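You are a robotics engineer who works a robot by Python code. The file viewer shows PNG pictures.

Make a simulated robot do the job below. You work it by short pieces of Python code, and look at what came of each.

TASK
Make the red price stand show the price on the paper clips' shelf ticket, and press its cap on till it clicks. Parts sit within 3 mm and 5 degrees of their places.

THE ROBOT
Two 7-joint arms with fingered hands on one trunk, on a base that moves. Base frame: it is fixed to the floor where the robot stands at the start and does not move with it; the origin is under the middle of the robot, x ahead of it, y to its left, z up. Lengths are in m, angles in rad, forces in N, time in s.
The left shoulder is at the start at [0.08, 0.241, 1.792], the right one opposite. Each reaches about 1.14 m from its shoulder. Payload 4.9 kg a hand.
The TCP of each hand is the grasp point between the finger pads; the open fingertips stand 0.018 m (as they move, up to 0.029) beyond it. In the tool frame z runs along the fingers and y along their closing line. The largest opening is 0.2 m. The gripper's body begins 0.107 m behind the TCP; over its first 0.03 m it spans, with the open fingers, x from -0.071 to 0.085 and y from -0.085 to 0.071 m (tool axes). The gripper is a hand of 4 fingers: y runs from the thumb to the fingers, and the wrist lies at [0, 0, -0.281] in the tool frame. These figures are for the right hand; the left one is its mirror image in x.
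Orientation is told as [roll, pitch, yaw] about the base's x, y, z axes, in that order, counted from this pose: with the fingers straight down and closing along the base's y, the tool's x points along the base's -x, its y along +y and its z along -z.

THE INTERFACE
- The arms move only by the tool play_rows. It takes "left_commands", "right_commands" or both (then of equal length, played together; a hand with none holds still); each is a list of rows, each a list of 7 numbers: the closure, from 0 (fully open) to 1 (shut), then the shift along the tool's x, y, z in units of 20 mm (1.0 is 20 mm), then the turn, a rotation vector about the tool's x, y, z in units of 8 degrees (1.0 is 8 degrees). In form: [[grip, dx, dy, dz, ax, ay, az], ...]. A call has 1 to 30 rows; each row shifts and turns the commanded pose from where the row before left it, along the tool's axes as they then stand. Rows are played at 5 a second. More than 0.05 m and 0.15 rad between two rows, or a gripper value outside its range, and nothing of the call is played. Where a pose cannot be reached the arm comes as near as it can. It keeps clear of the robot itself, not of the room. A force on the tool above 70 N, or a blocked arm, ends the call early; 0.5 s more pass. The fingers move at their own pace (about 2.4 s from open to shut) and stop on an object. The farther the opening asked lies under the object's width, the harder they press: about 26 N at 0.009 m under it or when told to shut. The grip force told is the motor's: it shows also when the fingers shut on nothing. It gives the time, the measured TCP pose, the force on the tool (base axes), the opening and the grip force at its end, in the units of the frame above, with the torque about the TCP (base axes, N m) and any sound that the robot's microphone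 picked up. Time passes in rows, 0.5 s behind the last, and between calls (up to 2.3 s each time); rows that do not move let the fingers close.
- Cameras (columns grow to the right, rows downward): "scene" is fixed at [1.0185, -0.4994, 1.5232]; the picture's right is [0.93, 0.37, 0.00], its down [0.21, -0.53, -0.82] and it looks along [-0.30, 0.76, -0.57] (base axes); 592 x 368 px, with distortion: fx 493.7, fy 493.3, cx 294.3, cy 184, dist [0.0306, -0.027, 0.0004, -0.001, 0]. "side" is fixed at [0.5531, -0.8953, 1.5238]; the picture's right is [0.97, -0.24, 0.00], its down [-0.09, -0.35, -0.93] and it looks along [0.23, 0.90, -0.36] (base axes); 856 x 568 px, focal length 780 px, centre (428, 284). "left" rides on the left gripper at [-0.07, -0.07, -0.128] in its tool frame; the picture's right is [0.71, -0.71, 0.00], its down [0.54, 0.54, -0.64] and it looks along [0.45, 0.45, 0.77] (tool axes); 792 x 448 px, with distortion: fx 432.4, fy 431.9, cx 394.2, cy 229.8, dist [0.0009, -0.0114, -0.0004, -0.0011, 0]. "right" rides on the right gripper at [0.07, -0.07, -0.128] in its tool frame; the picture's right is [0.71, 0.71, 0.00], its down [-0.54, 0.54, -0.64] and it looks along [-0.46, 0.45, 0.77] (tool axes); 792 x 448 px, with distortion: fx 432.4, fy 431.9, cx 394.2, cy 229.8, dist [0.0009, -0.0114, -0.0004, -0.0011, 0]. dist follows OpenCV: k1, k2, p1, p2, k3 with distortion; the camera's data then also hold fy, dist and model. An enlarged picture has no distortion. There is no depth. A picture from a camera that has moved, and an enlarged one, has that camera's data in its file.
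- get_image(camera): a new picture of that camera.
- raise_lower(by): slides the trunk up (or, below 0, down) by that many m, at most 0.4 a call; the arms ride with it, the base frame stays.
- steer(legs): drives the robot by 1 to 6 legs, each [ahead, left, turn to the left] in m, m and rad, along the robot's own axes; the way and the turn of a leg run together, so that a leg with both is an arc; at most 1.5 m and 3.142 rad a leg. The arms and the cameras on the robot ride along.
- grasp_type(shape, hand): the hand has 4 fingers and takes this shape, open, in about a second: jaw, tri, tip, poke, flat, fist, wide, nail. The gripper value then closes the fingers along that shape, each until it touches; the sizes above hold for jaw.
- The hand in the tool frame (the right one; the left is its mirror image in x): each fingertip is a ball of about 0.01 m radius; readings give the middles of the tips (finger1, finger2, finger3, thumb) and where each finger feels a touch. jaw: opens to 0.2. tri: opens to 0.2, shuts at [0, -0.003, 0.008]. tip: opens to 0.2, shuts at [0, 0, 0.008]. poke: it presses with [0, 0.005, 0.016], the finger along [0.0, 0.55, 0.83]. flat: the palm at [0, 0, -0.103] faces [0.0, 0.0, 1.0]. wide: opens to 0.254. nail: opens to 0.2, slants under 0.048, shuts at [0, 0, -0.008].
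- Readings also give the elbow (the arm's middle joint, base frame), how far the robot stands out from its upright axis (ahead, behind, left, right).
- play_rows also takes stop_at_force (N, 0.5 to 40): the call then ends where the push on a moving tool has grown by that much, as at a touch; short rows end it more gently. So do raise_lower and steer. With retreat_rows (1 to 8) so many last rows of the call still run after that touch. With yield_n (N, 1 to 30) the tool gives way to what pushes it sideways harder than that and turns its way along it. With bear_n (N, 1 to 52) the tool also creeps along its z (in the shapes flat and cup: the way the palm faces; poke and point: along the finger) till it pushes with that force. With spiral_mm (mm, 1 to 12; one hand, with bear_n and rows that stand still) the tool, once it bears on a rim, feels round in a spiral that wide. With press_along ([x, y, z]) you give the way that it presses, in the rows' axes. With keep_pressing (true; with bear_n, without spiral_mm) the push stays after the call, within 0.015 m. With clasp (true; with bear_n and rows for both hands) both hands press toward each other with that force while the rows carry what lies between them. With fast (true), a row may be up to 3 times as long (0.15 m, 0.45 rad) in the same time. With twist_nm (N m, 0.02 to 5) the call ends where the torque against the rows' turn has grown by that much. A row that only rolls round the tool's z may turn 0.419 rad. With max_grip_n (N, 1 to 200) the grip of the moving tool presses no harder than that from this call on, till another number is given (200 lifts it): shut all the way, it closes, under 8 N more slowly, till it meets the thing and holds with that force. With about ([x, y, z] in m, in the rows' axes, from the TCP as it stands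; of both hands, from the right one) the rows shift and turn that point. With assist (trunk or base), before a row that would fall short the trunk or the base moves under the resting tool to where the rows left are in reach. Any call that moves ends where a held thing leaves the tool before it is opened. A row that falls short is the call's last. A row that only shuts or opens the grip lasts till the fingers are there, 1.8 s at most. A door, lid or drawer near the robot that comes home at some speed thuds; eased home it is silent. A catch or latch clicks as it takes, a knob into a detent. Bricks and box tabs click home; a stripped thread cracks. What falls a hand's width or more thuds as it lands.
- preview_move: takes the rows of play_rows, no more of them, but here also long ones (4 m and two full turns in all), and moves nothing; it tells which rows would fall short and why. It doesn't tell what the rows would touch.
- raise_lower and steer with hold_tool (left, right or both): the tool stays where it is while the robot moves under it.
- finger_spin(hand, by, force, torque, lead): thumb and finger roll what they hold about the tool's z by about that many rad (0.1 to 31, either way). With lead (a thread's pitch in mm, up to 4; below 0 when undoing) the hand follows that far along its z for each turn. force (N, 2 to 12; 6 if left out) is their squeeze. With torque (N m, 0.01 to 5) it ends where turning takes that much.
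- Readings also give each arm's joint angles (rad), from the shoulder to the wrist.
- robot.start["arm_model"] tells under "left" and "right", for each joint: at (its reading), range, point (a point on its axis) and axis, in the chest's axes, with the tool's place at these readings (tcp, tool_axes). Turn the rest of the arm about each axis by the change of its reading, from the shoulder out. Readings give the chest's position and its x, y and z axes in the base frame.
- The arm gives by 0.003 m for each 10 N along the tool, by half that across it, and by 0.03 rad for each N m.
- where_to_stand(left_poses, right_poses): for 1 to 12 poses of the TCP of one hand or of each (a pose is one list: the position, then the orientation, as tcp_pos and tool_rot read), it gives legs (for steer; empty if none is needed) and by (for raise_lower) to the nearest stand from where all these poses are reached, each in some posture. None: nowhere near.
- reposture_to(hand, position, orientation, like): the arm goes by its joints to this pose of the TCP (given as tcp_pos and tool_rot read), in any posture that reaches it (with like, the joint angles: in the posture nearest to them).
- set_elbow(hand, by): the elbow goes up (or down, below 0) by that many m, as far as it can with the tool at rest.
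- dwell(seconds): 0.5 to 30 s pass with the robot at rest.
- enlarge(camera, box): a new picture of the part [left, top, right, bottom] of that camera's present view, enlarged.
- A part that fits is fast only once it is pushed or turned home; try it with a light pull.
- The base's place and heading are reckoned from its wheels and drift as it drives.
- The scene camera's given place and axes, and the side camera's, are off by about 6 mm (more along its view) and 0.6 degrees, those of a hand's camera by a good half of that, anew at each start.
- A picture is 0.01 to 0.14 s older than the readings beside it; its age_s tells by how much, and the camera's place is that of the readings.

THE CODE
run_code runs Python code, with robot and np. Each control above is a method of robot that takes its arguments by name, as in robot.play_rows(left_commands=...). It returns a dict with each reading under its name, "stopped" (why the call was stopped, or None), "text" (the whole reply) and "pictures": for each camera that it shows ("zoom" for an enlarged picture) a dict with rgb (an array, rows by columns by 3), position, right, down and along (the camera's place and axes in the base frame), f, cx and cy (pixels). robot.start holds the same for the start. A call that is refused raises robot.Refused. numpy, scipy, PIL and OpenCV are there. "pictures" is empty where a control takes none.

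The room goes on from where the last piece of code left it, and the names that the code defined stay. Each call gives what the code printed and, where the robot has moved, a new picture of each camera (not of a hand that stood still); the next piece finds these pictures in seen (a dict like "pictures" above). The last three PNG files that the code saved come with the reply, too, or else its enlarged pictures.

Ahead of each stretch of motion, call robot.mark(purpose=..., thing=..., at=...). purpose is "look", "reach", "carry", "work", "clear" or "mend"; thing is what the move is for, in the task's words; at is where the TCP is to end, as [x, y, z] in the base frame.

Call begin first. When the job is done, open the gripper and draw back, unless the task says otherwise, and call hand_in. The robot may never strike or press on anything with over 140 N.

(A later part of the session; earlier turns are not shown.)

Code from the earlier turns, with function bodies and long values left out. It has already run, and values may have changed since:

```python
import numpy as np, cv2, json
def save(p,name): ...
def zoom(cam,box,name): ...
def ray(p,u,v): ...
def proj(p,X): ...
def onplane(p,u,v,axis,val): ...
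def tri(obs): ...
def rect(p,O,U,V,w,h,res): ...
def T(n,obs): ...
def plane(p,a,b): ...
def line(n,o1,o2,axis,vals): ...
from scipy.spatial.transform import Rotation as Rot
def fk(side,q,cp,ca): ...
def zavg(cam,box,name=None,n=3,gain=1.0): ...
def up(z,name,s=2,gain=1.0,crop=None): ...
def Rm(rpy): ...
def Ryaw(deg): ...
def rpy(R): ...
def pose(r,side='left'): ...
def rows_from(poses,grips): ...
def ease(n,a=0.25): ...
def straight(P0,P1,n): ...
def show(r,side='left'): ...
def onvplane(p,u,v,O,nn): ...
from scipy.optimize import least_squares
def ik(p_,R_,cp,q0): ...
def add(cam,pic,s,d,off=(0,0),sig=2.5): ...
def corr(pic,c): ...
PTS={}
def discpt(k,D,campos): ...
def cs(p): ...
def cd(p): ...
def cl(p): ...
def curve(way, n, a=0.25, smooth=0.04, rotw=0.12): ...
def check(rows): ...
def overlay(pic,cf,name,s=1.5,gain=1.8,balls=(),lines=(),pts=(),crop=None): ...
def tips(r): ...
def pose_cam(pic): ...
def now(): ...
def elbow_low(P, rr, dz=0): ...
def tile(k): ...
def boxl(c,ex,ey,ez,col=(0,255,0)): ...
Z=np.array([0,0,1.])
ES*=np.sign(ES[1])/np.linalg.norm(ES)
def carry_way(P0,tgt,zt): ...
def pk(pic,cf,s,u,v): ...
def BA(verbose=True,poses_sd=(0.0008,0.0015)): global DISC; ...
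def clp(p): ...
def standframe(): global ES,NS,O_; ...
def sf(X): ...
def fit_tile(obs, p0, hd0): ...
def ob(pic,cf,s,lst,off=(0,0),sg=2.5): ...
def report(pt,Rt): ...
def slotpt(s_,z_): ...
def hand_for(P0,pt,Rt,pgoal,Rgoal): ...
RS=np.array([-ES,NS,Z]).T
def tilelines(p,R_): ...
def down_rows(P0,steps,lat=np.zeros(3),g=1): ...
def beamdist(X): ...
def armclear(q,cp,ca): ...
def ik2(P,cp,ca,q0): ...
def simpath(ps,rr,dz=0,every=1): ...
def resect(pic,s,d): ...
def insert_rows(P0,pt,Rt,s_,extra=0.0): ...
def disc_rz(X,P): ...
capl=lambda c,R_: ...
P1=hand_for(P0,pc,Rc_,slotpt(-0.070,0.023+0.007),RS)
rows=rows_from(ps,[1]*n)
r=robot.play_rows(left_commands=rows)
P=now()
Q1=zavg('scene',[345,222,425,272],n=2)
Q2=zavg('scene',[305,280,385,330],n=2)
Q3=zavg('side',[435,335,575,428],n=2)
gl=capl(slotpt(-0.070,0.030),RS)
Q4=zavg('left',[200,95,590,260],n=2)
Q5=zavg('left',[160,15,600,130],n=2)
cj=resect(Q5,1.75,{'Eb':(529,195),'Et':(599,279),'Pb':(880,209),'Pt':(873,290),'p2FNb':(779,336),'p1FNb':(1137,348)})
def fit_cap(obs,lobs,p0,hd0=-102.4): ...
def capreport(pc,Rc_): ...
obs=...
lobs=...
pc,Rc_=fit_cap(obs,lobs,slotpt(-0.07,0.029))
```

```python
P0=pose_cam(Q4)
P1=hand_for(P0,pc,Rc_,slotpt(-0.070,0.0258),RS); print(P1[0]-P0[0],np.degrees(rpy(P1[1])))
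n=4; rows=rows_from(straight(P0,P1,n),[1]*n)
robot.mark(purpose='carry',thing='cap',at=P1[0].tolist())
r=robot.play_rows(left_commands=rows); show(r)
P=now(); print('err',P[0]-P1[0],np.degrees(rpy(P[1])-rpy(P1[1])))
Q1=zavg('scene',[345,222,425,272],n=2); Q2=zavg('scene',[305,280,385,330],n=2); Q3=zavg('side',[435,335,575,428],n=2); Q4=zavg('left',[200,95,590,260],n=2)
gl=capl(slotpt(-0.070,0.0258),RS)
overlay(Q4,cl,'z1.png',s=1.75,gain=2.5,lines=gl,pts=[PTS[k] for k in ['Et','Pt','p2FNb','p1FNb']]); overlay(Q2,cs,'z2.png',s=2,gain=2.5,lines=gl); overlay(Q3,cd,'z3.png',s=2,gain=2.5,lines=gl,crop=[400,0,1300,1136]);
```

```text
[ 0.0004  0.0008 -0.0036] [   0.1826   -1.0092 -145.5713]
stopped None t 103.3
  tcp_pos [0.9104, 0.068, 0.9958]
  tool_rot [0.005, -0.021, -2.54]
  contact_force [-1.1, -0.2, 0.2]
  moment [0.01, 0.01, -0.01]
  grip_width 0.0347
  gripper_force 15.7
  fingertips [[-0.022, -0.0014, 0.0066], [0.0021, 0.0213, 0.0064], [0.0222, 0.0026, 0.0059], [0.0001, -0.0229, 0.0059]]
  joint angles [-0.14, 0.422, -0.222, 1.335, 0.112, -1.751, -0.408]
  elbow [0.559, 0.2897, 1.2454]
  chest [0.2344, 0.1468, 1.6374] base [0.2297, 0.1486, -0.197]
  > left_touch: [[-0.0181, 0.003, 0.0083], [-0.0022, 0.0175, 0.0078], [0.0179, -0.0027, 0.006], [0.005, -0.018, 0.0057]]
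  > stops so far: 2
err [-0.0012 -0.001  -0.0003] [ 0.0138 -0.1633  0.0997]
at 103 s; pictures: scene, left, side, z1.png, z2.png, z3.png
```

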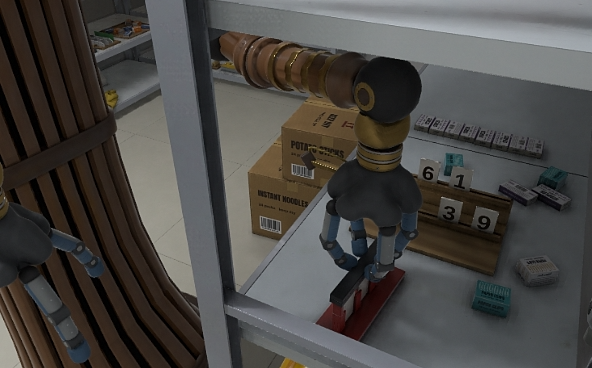

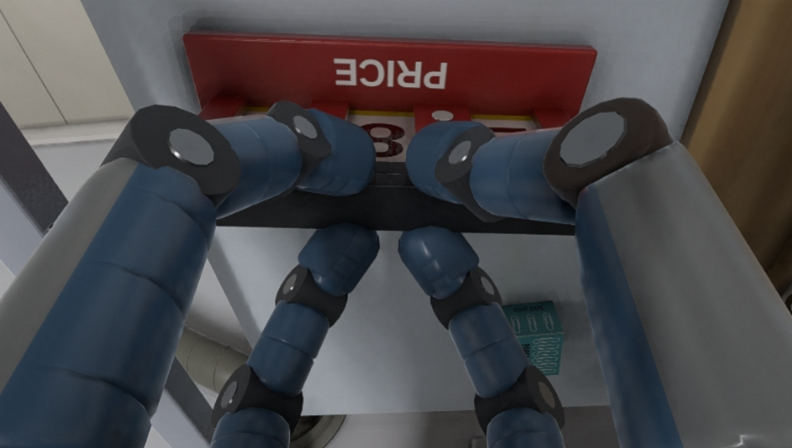

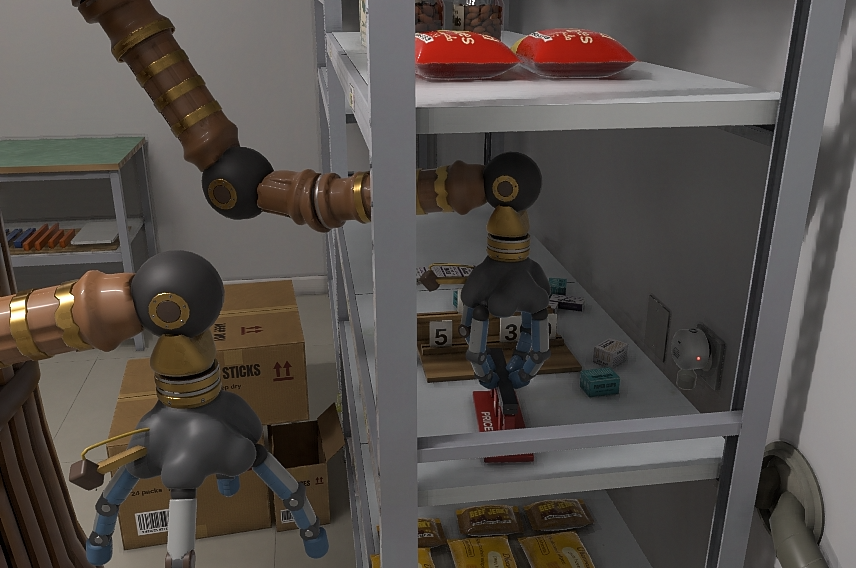

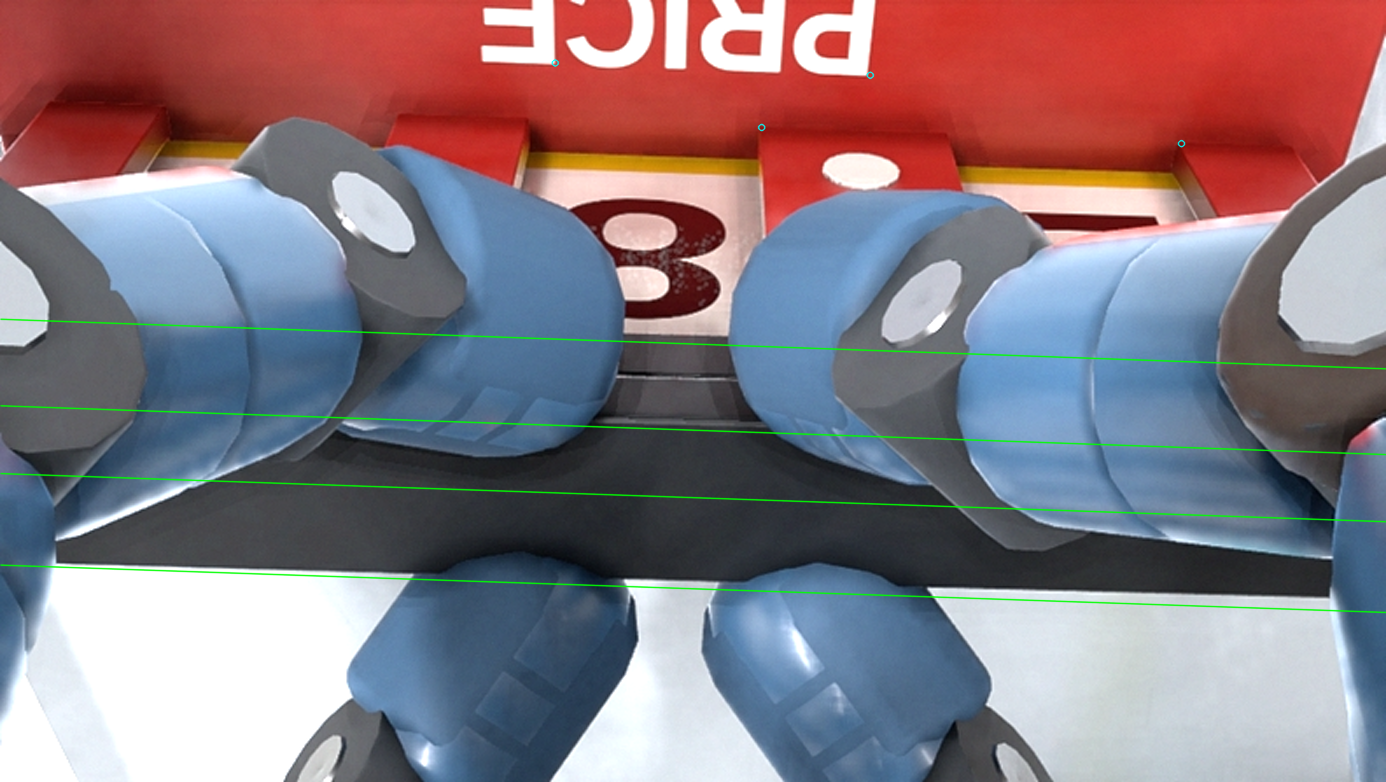

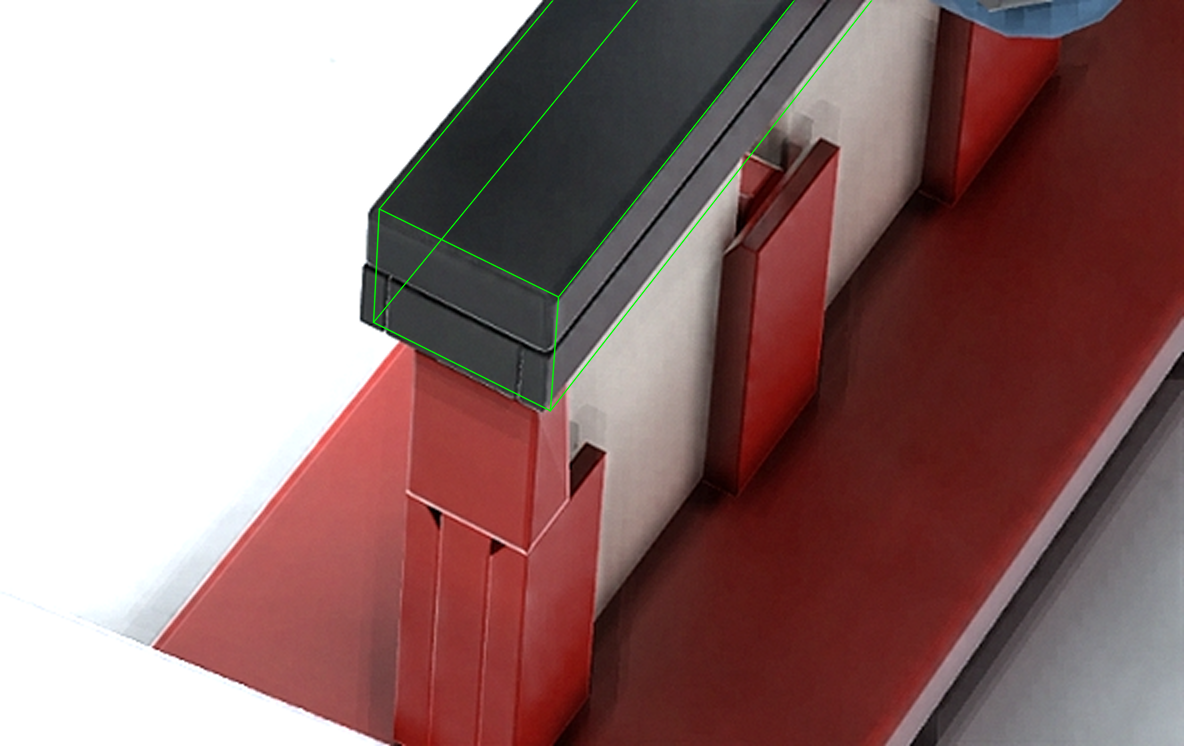

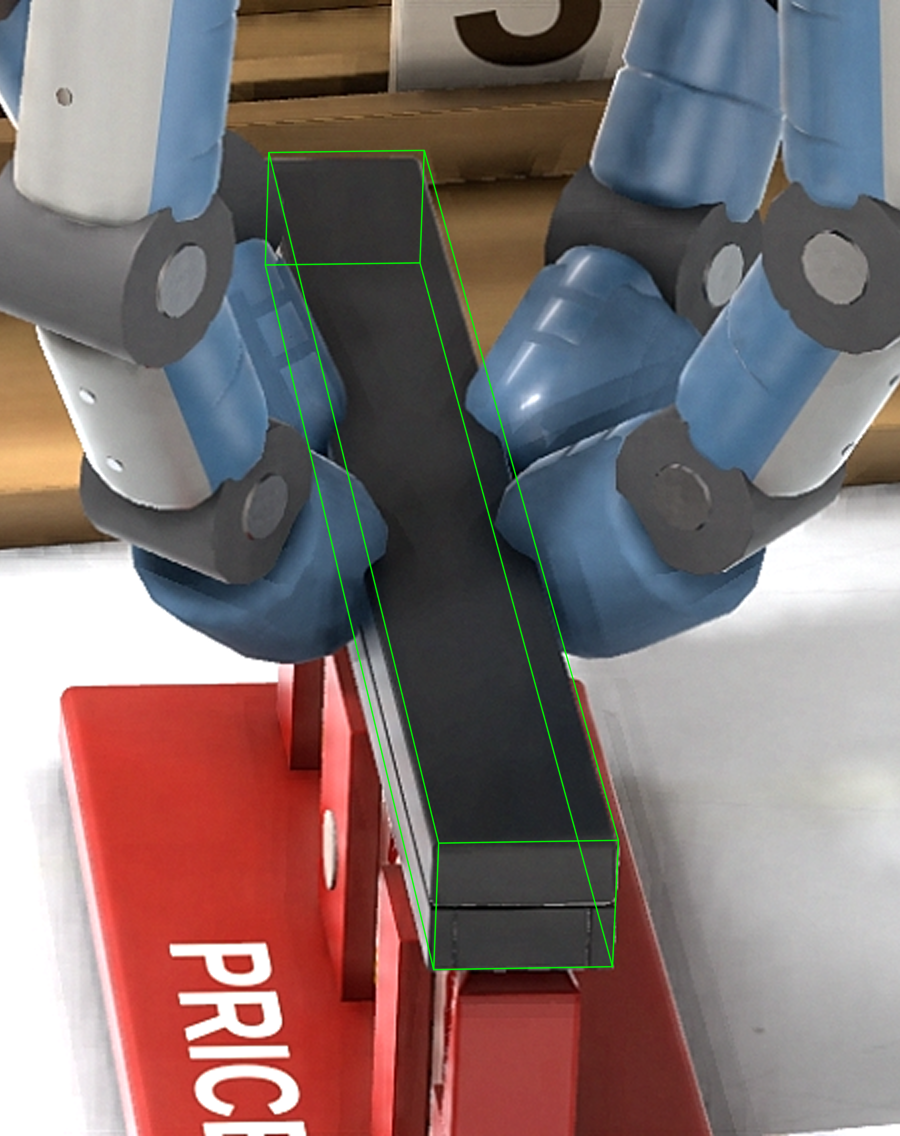

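```python
cj=resect(Q4,1.75,{'Et':(555,65),'Pt':(870,77),'p2FNb':(760,130),'p1FNb':(1178,146)})
obs=ob(Q2,cs,2,[(360,319,(89,-10.2,0)),(544,411,(89,10.2,0)),(363,264,(89,-10.2,8)),(549,352,(89,10.2,8))])+\
    ob(Q3,cd,2,[(428,968,(89,-10.2,0)),(613,967,(89,10.2,0)),(430,906,(89,-10.2,8)),(616,904,(89,10.2,8)),(417,158,(-88.6,9.3,16))],off=(200,0))
lobs=ob(Q4,cj,1.75,[(60,562,(9.9,15.7)),(670,580,(9.9,15.7)),(1328,597,(9.9,15.7)),(675,335,(-10.2,0)),(675,376,(-10.2,8))])+\
     ob(Q2,cs,2,[(543,0,(-9.9,15.7)),(865,0,(10.2,0))])
pc,Rc_=fit_cap(obs,lobs,slotpt(-0.07,0.026)); capreport(pc,Rc_)
P0=pose_cam(Q4)
```

```text
resect [ 0.0001 -0.0002 -0.0003  0.0002  0.0002 -0.0001] [-0.3  0.1 -0.4  0.2  0.2 -0.2  0.6 -0.1]
res [ 0.8  0.6 -0.6 -0.2  0.9 -0.1 -0.8  0.6 -0.2  0.4 -1.2 -0.4 -0.1 -0.1
 -1.3 -0.5 -1.9  1.   0.6  0.1  0.6  0.7  0.8  1.   0.2]
sd [0.0002 0.0002 0.0002 0.0032 0.0097 0.0017]
centre [-70.8   6.2  25.6] near end [-159.8    6.3   26.3] far end [18.1  6.  24.9] rot (roll,pitch,yaw) [-0.0407 -0.4674  0.1001]
at 103 s; pictures: none, as the robot has not moved
```

```python
Pm=hand_for(P0,pc,Rc_,slotpt(-0.0702,0.0246),RS)
ps=straight(P0,Pm,2); z=0
for st_ in [1,1,1.2,1.2,1.2,1.2,1.0,0.8,0.7]:
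    z+=st_/1000; ps.append((Pm[0]-Z*z,Pm[1]))
rows=rows_from(ps,[1]*(len(ps)-1))
robot.mark(purpose='carry',thing='cap',at=ps[-1][0].tolist())
r=robot.play_rows(left_commands=rows,stop_at_force=7); show(r); print(r['text'].split('\n')[-4:]); print([k for k in r if 'left' not in k and 'right' not in k])
P=now(); print('err',P[0]-ps[-1][0],np.degrees(rpy(P[1])-rpy(Pm[1])))
Q2=zavg('scene',[305,280,385,330],n=2); Q3=zavg('side',[435,340,575,433],n=2); Q4=zavg('left',[200,95,590,260],n=2)
gl=capl(slotpt(-0.070,0.0155),RS)
overlay(Q4,cl,'z1.png',s=1.75,gain=2.5,lines=gl,pts=[PTS[k] for k in ['Et','Pt','p2FNb','p1FNb']]); overlay(Q2,cs,'z2.png',s=2,gain=2.5,lines=gl); overlay(Q3,cd,'z3.png',s=2,gain=2.5,lines=gl,crop=[400,0,1300,1136]);
```

```text
stopped None t 106.0
  tcp_pos [0.911, 0.0694, 0.9857]
  tool_rot [-0.001, -0.01, -2.54]
  contact_force [0.3, -2.7, 2.2]
  moment [-0.04, -0.04, -0.05]
  grip_width 0.0345
  gripper_force 15.7
  fingertips [[-0.022, -0.0014, 0.0066], [0.0021, 0.0213, 0.0064], [0.0222, 0.0026, 0.0059], [0.0001, -0.0229, 0.0059]]
  joint angles [-0.14, 0.421, -0.227, 1.314, 0.101, -1.728, -0.407]
  elbow [0.559, 0.2853, 1.2484]
  chest [0.2344, 0.1465, 1.6374] base [0.2298, 0.1485, -0.197]
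  > left_touch: [[-0.0179, 0.0035, 0.007], [-0.0017, 0.0167, 0.0068], [0.0174, -0.0019, 0.0061], [0.005, -0.0178, 0.0057]]
  > stops so far: 2
['stands out: [0.76, 0.3, 0.328, 0.411]', 'chest position: [0.2344, 0.1465, 1.6374]', 'chest axes: [[0.9805, -0.1965, -0.0026], [0.1965, 0.9805, 0.001], [0.0023, -0.0015, 1.0]]', 'stops so far: 2']
['stopped', 'text', 'time', 'robot x, y, heading', 'stands out', 'chest position', 'chest axes', 'stops so far', 'pictures']
err [-0.0012  0.0007  0.0012] [-0.1282  0.2063  0.1454]
at 106 s; pictures: scene, left, side, z1.png, z2.png, z3.png
```

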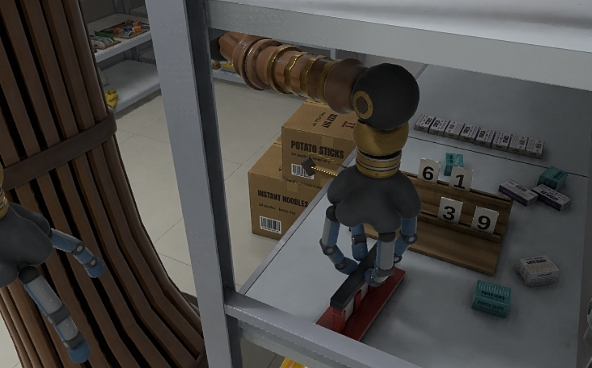

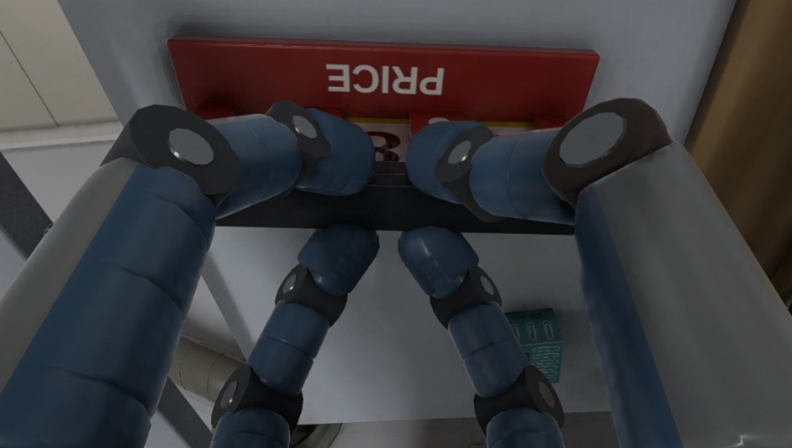

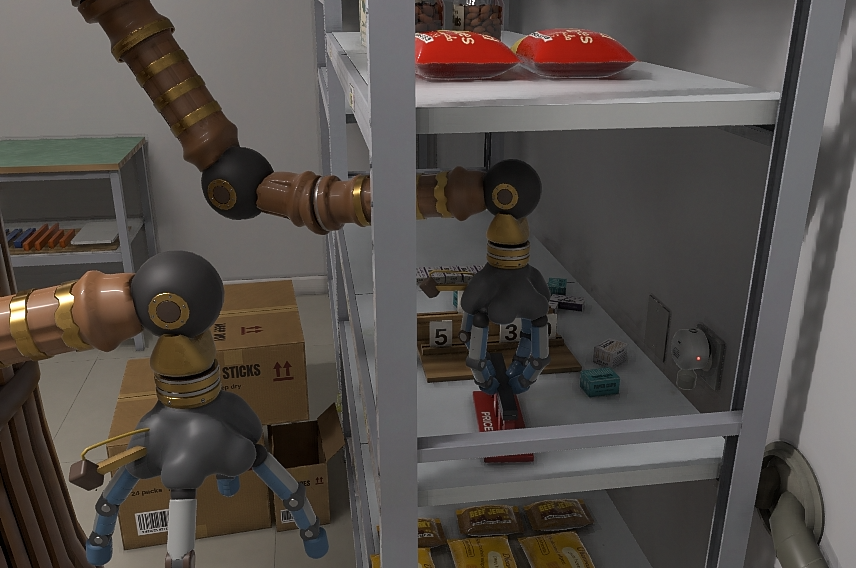

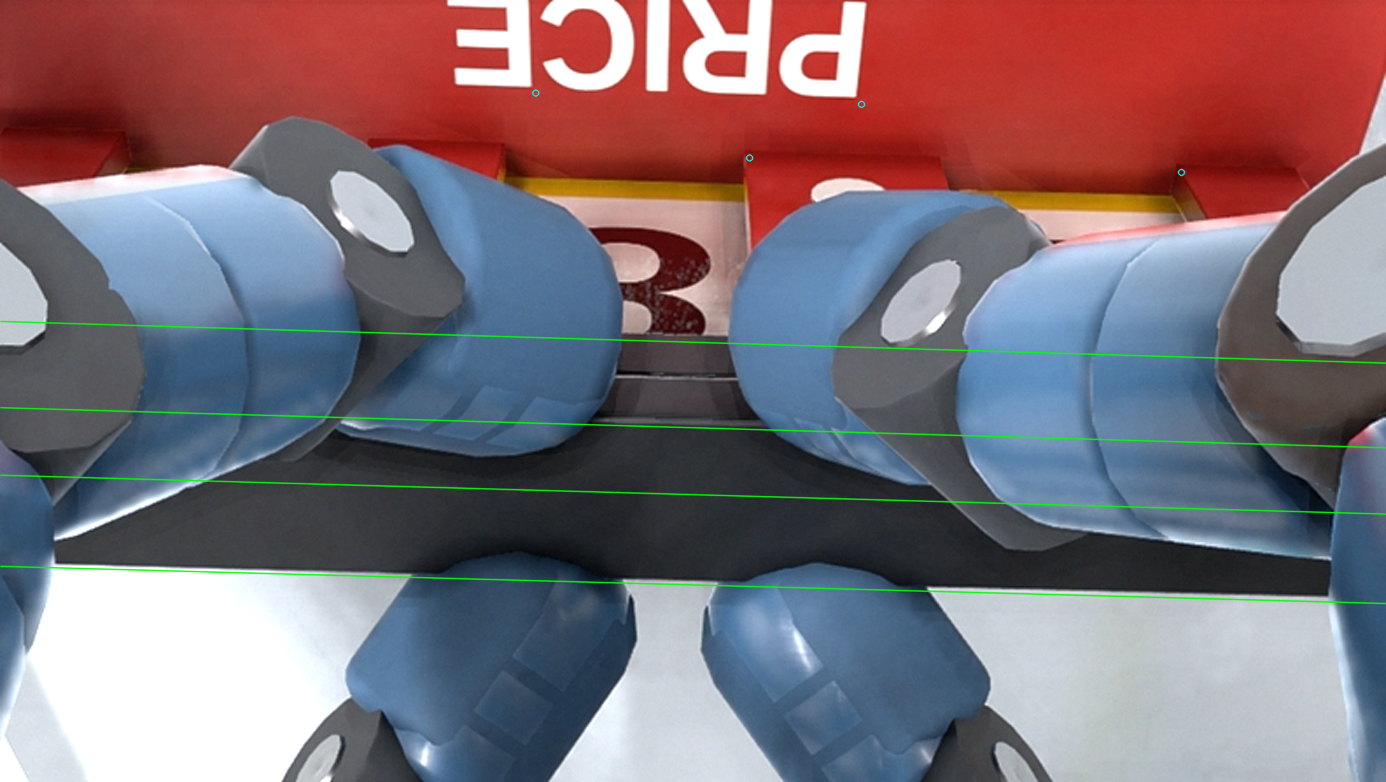

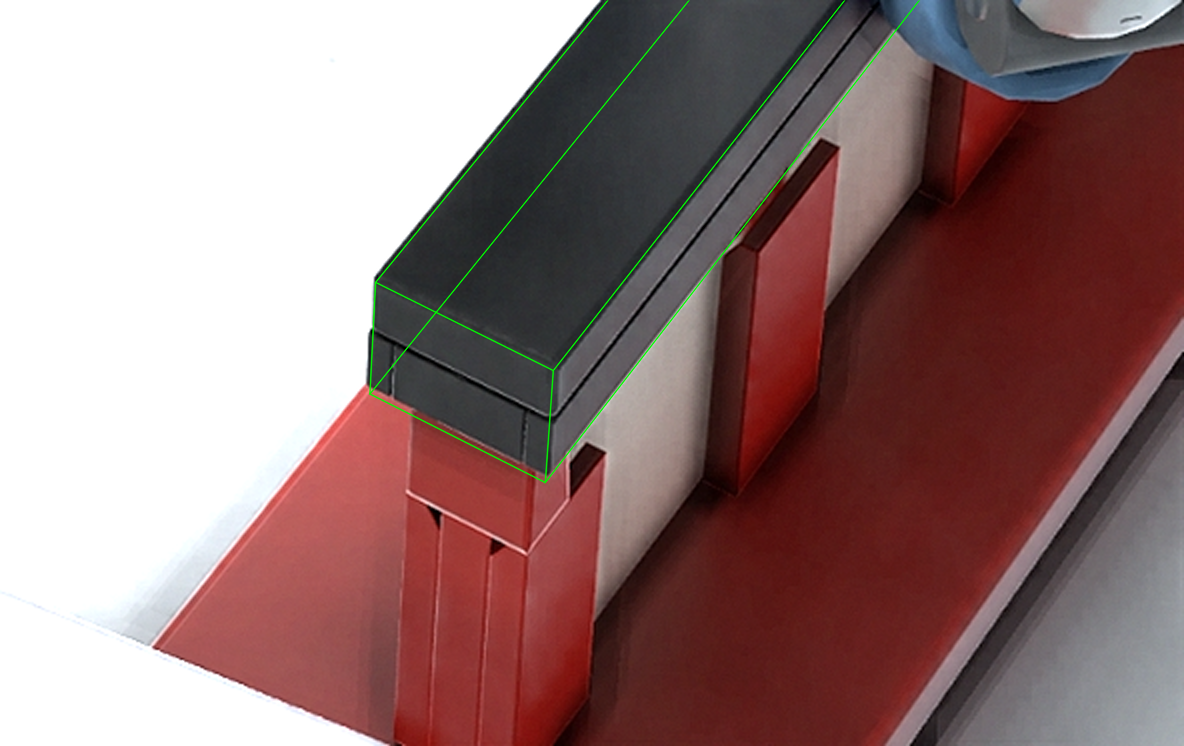

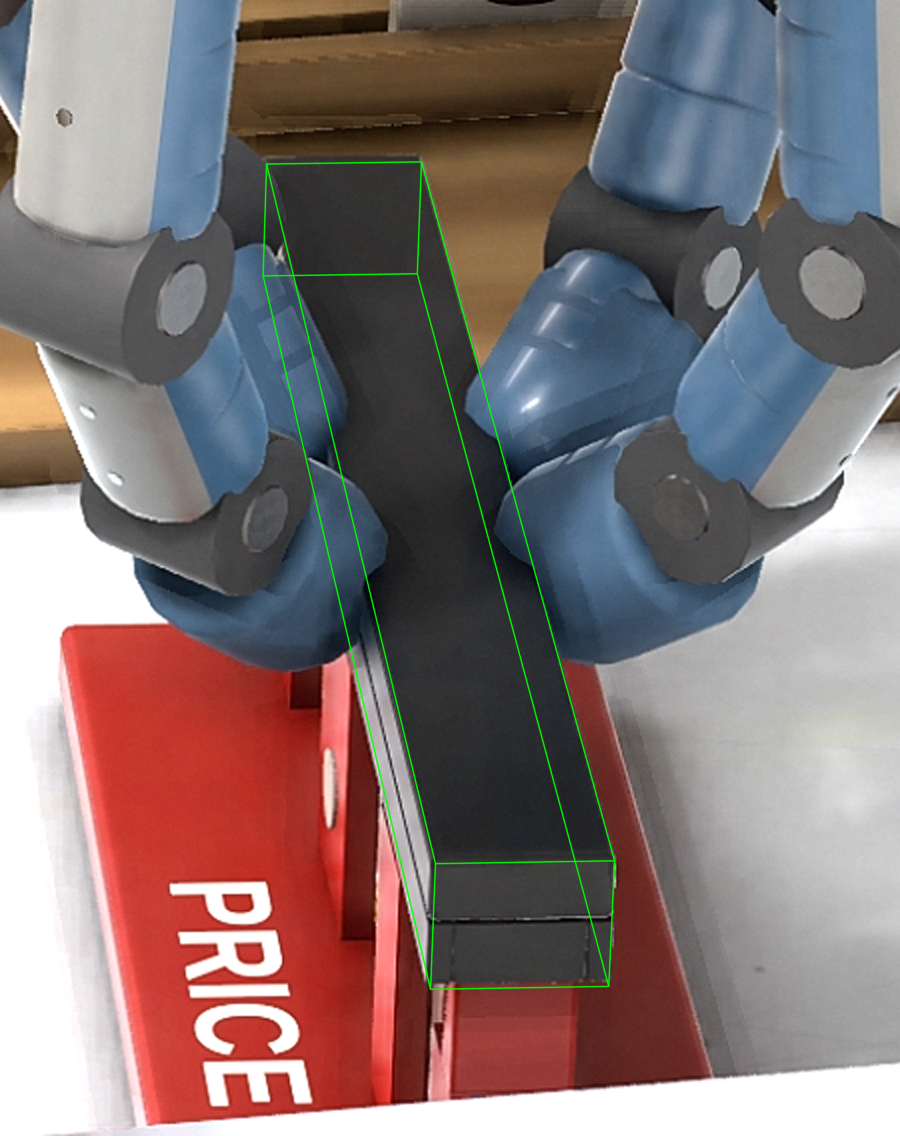

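```python
P0=now(); dn=(P0[1].T@[0,0,-1]).tolist()
rows=rows_from([P0,(P0[0]-0.0003*ES,P0[1])],[1])+[[1,0,0,0,0,0,0]]*6
robot.mark(purpose='work',thing='cap',at=(P0[0]-0.002*Z).tolist())
r=robot.play_rows(left_commands=rows,bear_n=14,press_along=dn); print(r['text'])
Q2=zavg('scene',[305,280,385,330],n=2); Q3=zavg('side',[435,340,575,433],n=2)
overlay(Q2,cs,'z2.png',s=2,gain=2.5,lines=gl); overlay(Q3,cd,'z3.png',s=2,gain=2.5,lines=gl,crop=[400,0,1300,1136]);
```

```text
time: 107.9
left_tcp_pos: [0.9127, 0.0682, 0.9858]
left_tool_rot: [-0.001, -0.008, -2.54]
left_contact_force: [-1.0, -1.0, 13.5]
left_mean force: [-0.86, -0.98, 12.95]
left_moment: [-0.04, -0.03, 0.02]
left_grip_width: 0.0344
left_gripper_force: 15.8
left_shape: jaw
left_fingertips: [[-0.022, -0.0014, 0.0066], [0.0021, 0.0213, 0.0064], [0.0222, 0.0026, 0.0059], [0.0001, -0.0229, 0.0059]]
left_touch: [[-0.0171, 0.0029, 0.008], [-0.0024, 0.0164, 0.0067], [0.018, -0.0022, 0.006], [0.0042, -0.0177, 0.0063]]
left_joint angles: [-0.14, 0.424, -0.227, 1.306, 0.101, -1.723, -0.408]
left_elbow: [0.5597, 0.2904, 1.2475]
right_tcp_pos: [0.4948, -0.199, 0.9792]
right_tool_rot: [0.002, 0.001, -0.196]
right_contact_force: [-0.2, 1.0, -0.2]
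right_mean force: [0.03, 0.11, -0.15]
right_moment: [0.0, 0.0, 0.01]
right_grip_width: 0.1997
right_gripper_force: 0.1
right_shape: jaw
right_fingertips: [[0.1089, -0.0001, 0.0077], [-0.0008, 0.1081, 0.0076], [-0.1093, -0.0005, 0.0082], [0.0, -0.1104, 0.0082]]
right_joint angles: [-0.272, -0.489, 0.291, 2.232, 0.136, -1.761, -1.531]
right_elbow: [0.0873, -0.1292, 1.2247]
left joints allow a turn about the tool's z of: [2.793, -3.665]
trunk travel left (down, up): [-0.655, 0.185]
robot x, y, heading: [0.2298, 0.1486, -0.197]
stands out: [0.76, 0.3, 0.328, 0.411]
chest position: [0.23, 0.1483, 1.6388]
chest axes: [[0.9805, -0.1965, -0.0015], [0.1965, 0.9805, 0.0009], [0.0013, -0.0012, 1.0]]
stops so far: 2
at 108 s; pictures: scene, side, z2.png, z3.png
```

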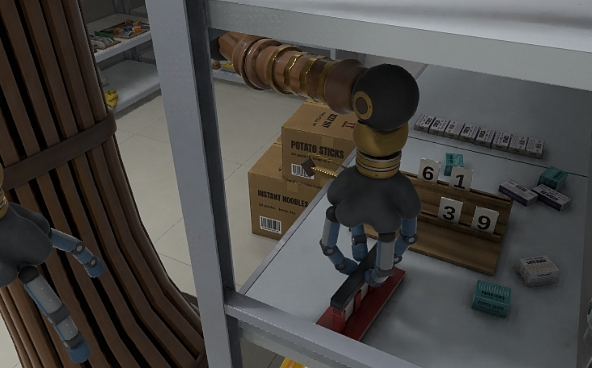

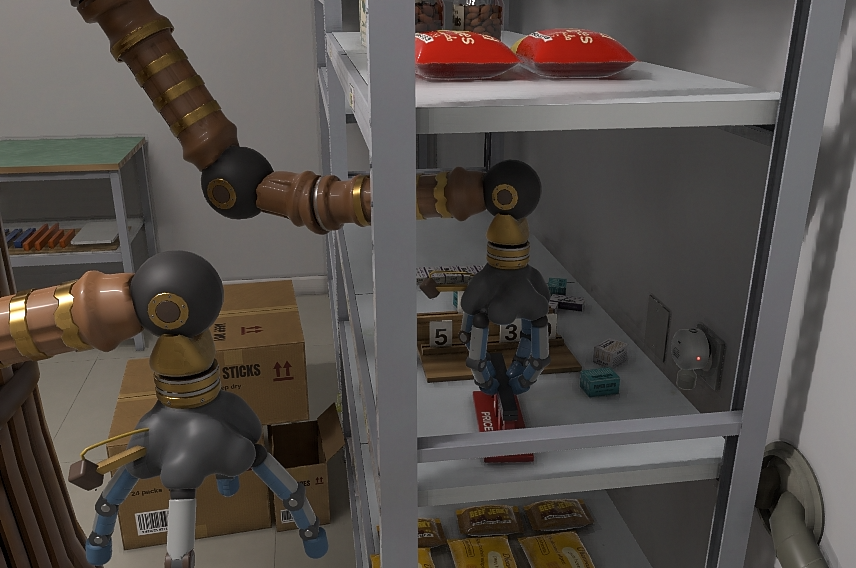

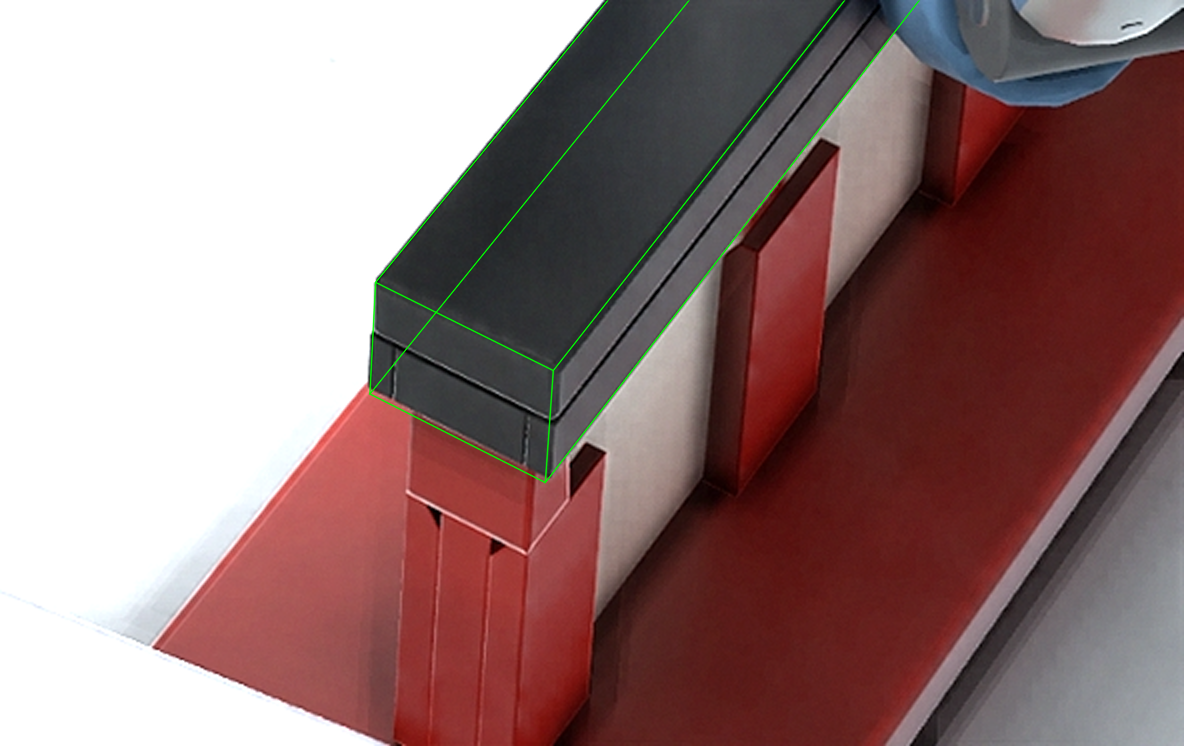

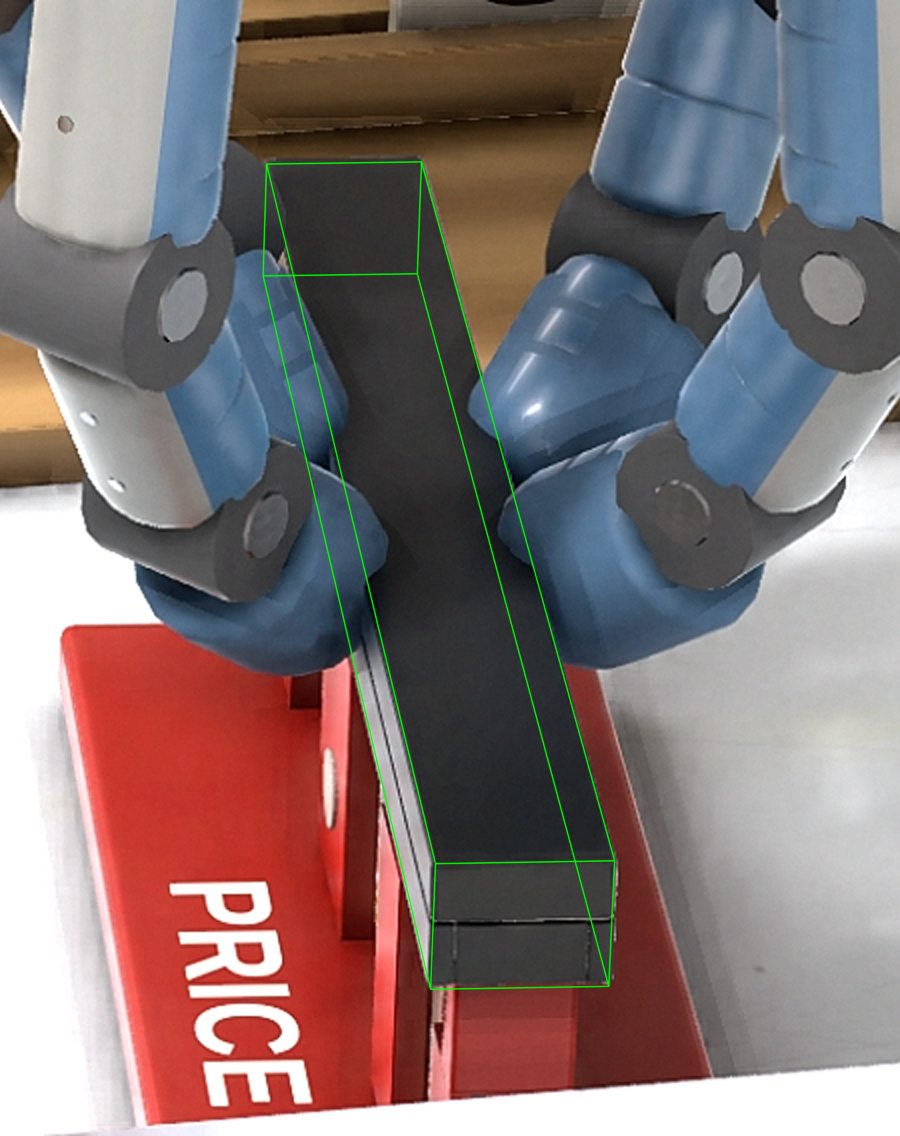

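```python
robot.mark(purpose='work',thing='cap',at=[0.912,0.068,0.984])
r=robot.play_rows(left_commands=[[1,0,0,0,0,0,0]]*7,bear_n=24,press_along=dn,max_grip_n=26); print(r['text'])
Q2=zavg('scene',[305,280,385,330],n=2); Q3=zavg('side',[435,340,575,433],n=2)
overlay(Q2,cs,'z2.png',s=2,gain=2.5,lines=gl); overlay(Q3,cd,'z3.png',s=2,gain=2.5,lines=gl,crop=[400,0,1300,1136]);
```

```text
time: 109.5
left_tcp_pos: [0.91, 0.0667, 0.9811]
left_tool_rot: [-0.005, -0.007, -2.532]
left_contact_force: [-5.8, 0.7, 22.4]
left_mean force: [-4.19, -1.35, 19.36]
left_moment: [0.08, 0.04, 0.29]
left_grip_width: 0.0364
left_gripper_force: 25.7
left_shape: jaw
left_fingertips: [[-0.017, -0.0055, 0.0022], [0.0063, 0.0177, 0.0026], [0.0185, 0.0069, 0.0043], [-0.0004, -0.0222, 0.0051]]
left_touch: [[-0.0131, -0.0013, 0.0035], [0.0019, 0.0138, 0.0043], [0.0137, 0.0029, 0.0037], [0.0032, -0.0166, 0.0051]]
left_joint angles: [-0.145, 0.428, -0.227, 1.286, 0.099, -1.709, -0.398]
left_elbow: [0.5606, 0.2841, 1.2469]
right_tcp_pos: [0.4933, -0.1987, 0.9792]
right_tool_rot: [0.002, 0.001, -0.196]
right_contact_force: [-0.2, -0.4, 0.0]
right_mean force: [-0.08, 0.04, 0.15]
right_moment: [0.01, 0.03, 0.03]
right_grip_width: 0.1997
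right_gripper_force: 0.0
right_shape: jaw
right_fingertips: [[0.1089, -0.0001, 0.0077], [-0.0008, 0.1081, 0.0076], [-0.1093, -0.0005, 0.0082], [0.0, -0.1104, 0.0082]]
right_joint angles: [-0.272, -0.485, 0.291, 2.231, 0.136, -1.761, -1.532]
right_elbow: [0.0875, -0.1304, 1.2229]
left joints allow a turn about the tool's z of: [2.793, -3.665]
trunk travel left (down, up): [-0.655, 0.185]
robot x, y, heading: [0.2297, 0.1486, -0.197]
stands out: [0.759, 0.3, 0.328, 0.411]
chest position: [0.2288, 0.1482, 1.6365]
chest axes: [[0.9805, -0.1965, -0.0003], [0.1965, 0.9805, 0.0012], [0.0, -0.0012, 1.0]]
heard: snap
stops so far: 2
at 110 s; pictures: scene, left, side, z2.png, z3.png
```

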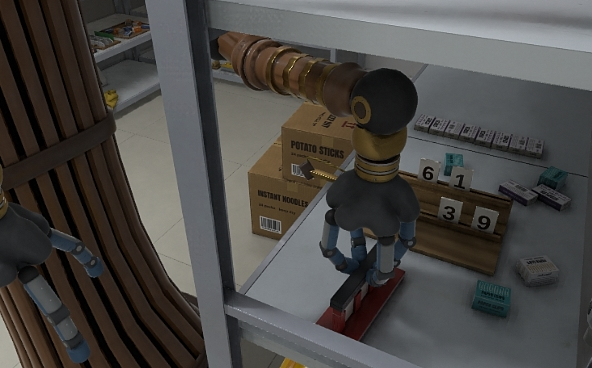

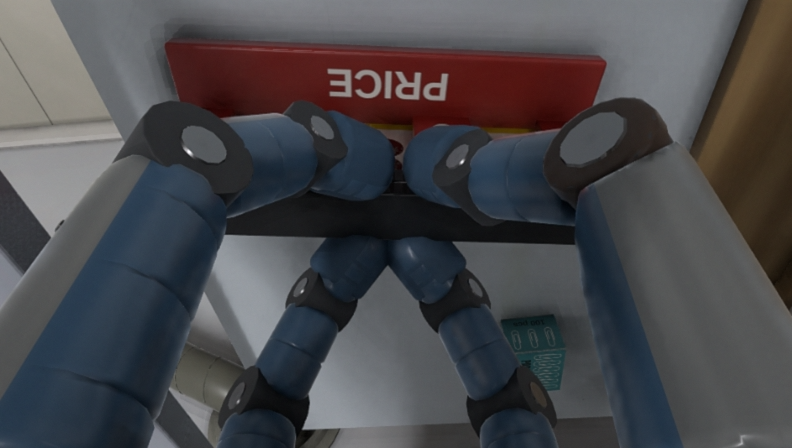

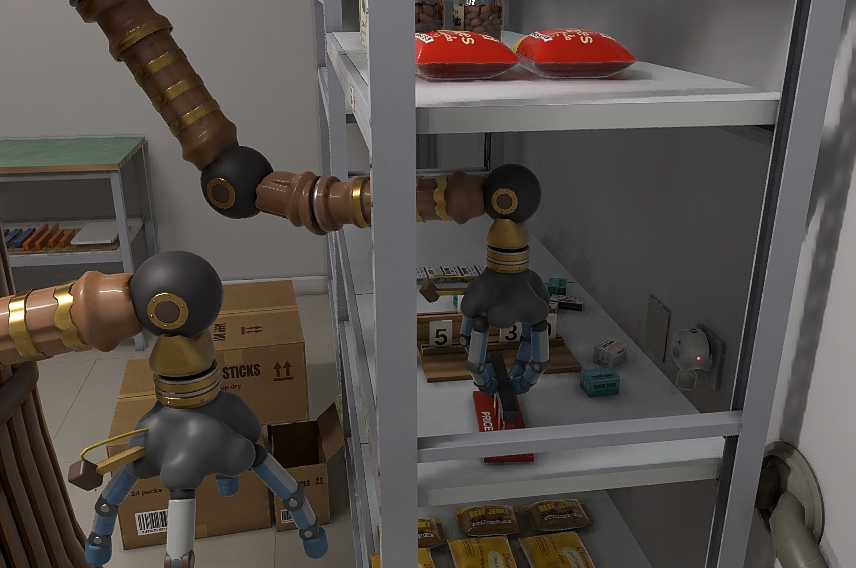

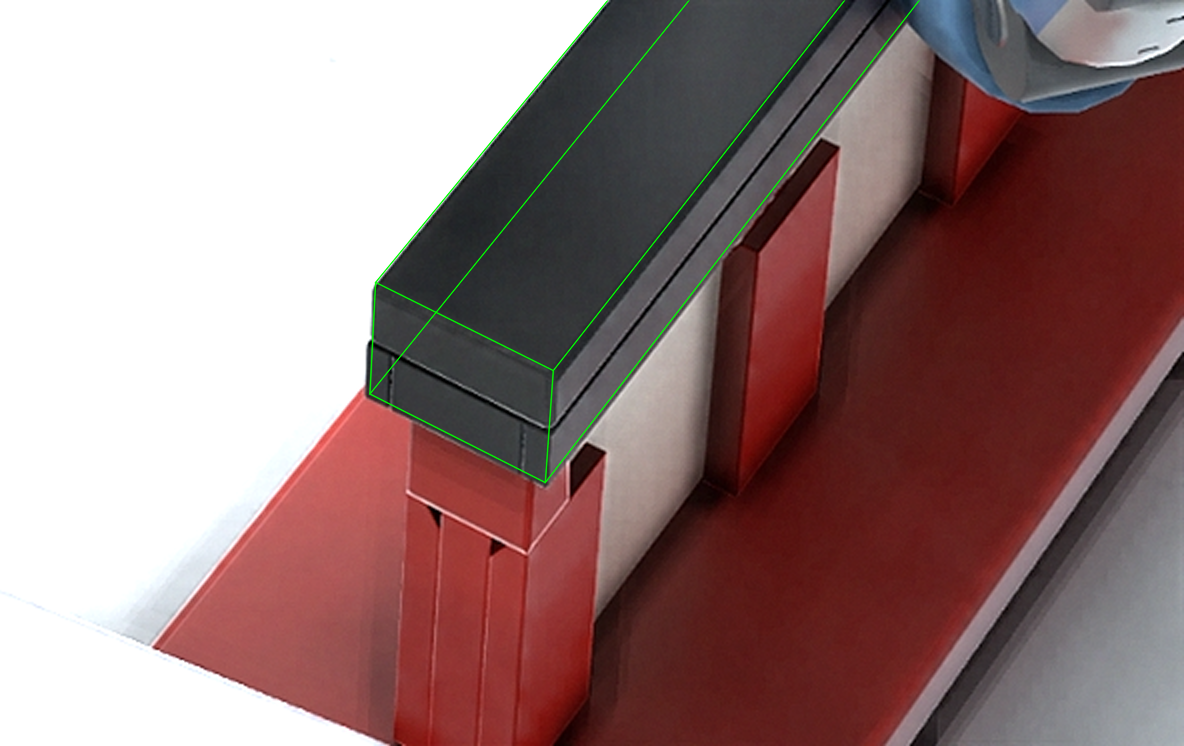

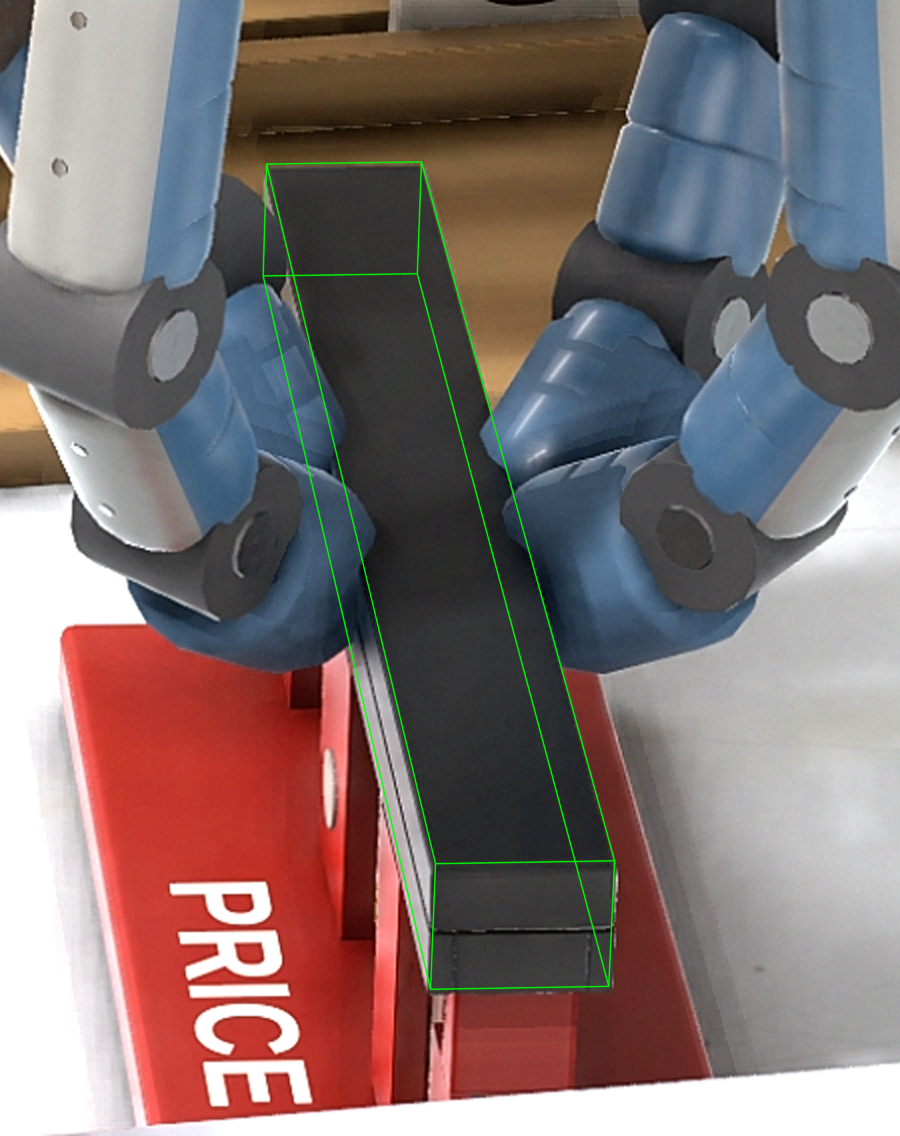

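```python
robot.mark(purpose='work',thing='cap',at=[0.911,0.068,0.984])
r=robot.play_rows(left_commands=[[1,0,0,0,0,0,0]]*3,max_grip_n=10); show(r); print(r.get('heard'))
```

```text
stopped None t 110.6
  tcp_pos [0.9103, 0.0668, 0.9813]
  tool_rot [-0.003, -0.009, -2.534]
  contact_force [-6.4, -1.7, 23.1]
  moment [0.12, 0.1, 0.17]
  grip_width 0.0352
  gripper_force 10.4
  fingertips [[-0.0183, -0.0059, 0.004], [0.0057, 0.0194, 0.0037], [0.0199, 0.006, 0.0044], [0.0006, -0.0228, 0.0044]]
  joint angles [-0.143, 0.429, -0.227, 1.285, 0.101, -1.71, -0.401]
  elbow [0.5607, 0.2869, 1.2482]
  chest [0.2287, 0.148, 1.6365] base [0.2297, 0.1485, -0.197]
  > left_mean force: [-6.55, -1.75, 23.45]
  > left_touch: [[-0.0136, -0.0011, 0.0042], [0.0009, 0.0142, 0.0036], [0.0153, 0.0016, 0.0031], [0.0046, -0.0182, 0.0055]]
  > right_mean force: [-0.09, 0.02, 0.04]
  > stops so far: 2
None
at 111 s; pictures: scene, side
```

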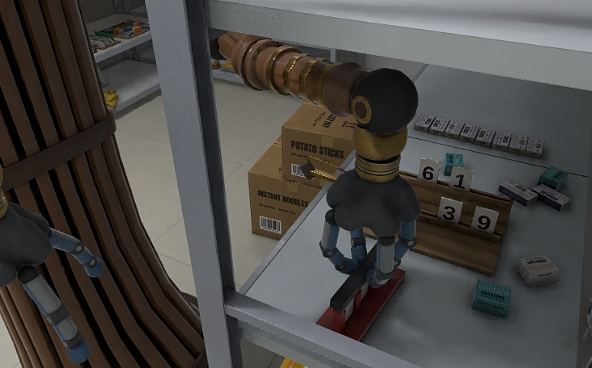

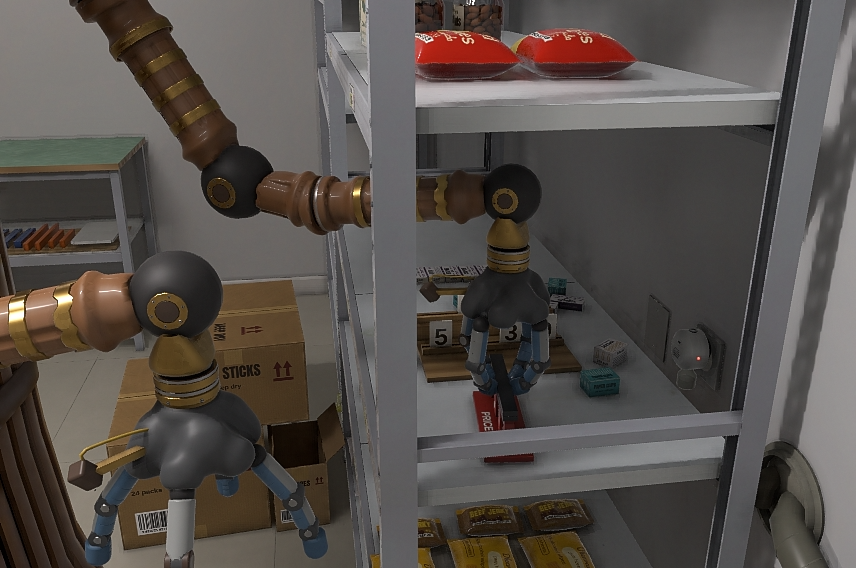

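```python
P0=now()
ps=straight(P0,(P0[0]+np.array([-0.0009,-0.0002,0.0058]),P0[1]),5)
robot.mark(purpose='work',thing='cap',at=[0.910,0.067,0.984])
r=robot.play_rows(left_commands=rows_from(ps,[1]*5)+[[1,0,0,0,0,0,0]]*2); show(r); print(r.get('heard'))
Q2=zavg('scene',[305,280,385,330],n=2); Q3=zavg('side',[435,340,575,433],n=2)
overlay(Q2,cs,'z2.png',s=2,gain=2.5,lines=gl);
```

```text
stopped None t 112.1
  tcp_pos [0.9113, 0.0678, 0.9821]
  tool_rot [-0.001, -0.01, -2.532]
  contact_force [-0.9, -0.1, 10.6]
  moment [0.07, 0.02, 0.13]
  grip_width 0.035
  gripper_force 10.4
  fingertips [[-0.019, -0.006, 0.0045], [0.0058, 0.0203, 0.0043], [0.0199, 0.006, 0.0044], [0.0003, -0.0235, 0.0054]]
  joint angles [-0.143, 0.422, -0.227, 1.3, 0.101, -1.712, -0.4]
  elbow [0.5554, 0.2876, 1.247]
  chest [0.2309, 0.1475, 1.6368] base [0.2298, 0.1486, -0.197]
  > left_mean force: [-1.17, -0.5, 11.25]
  > left_touch: [[-0.0139, -0.0007, 0.0033], [0.0005, 0.0136, 0.0039], [0.0157, 0.0006, 0.0033], [0.0053, -0.018, 0.0059]]
  > right_mean force: [0.15, 0.01, -0.26]
  > stops so far: 2
None
at 112 s; pictures: scene, side, z2.png
```

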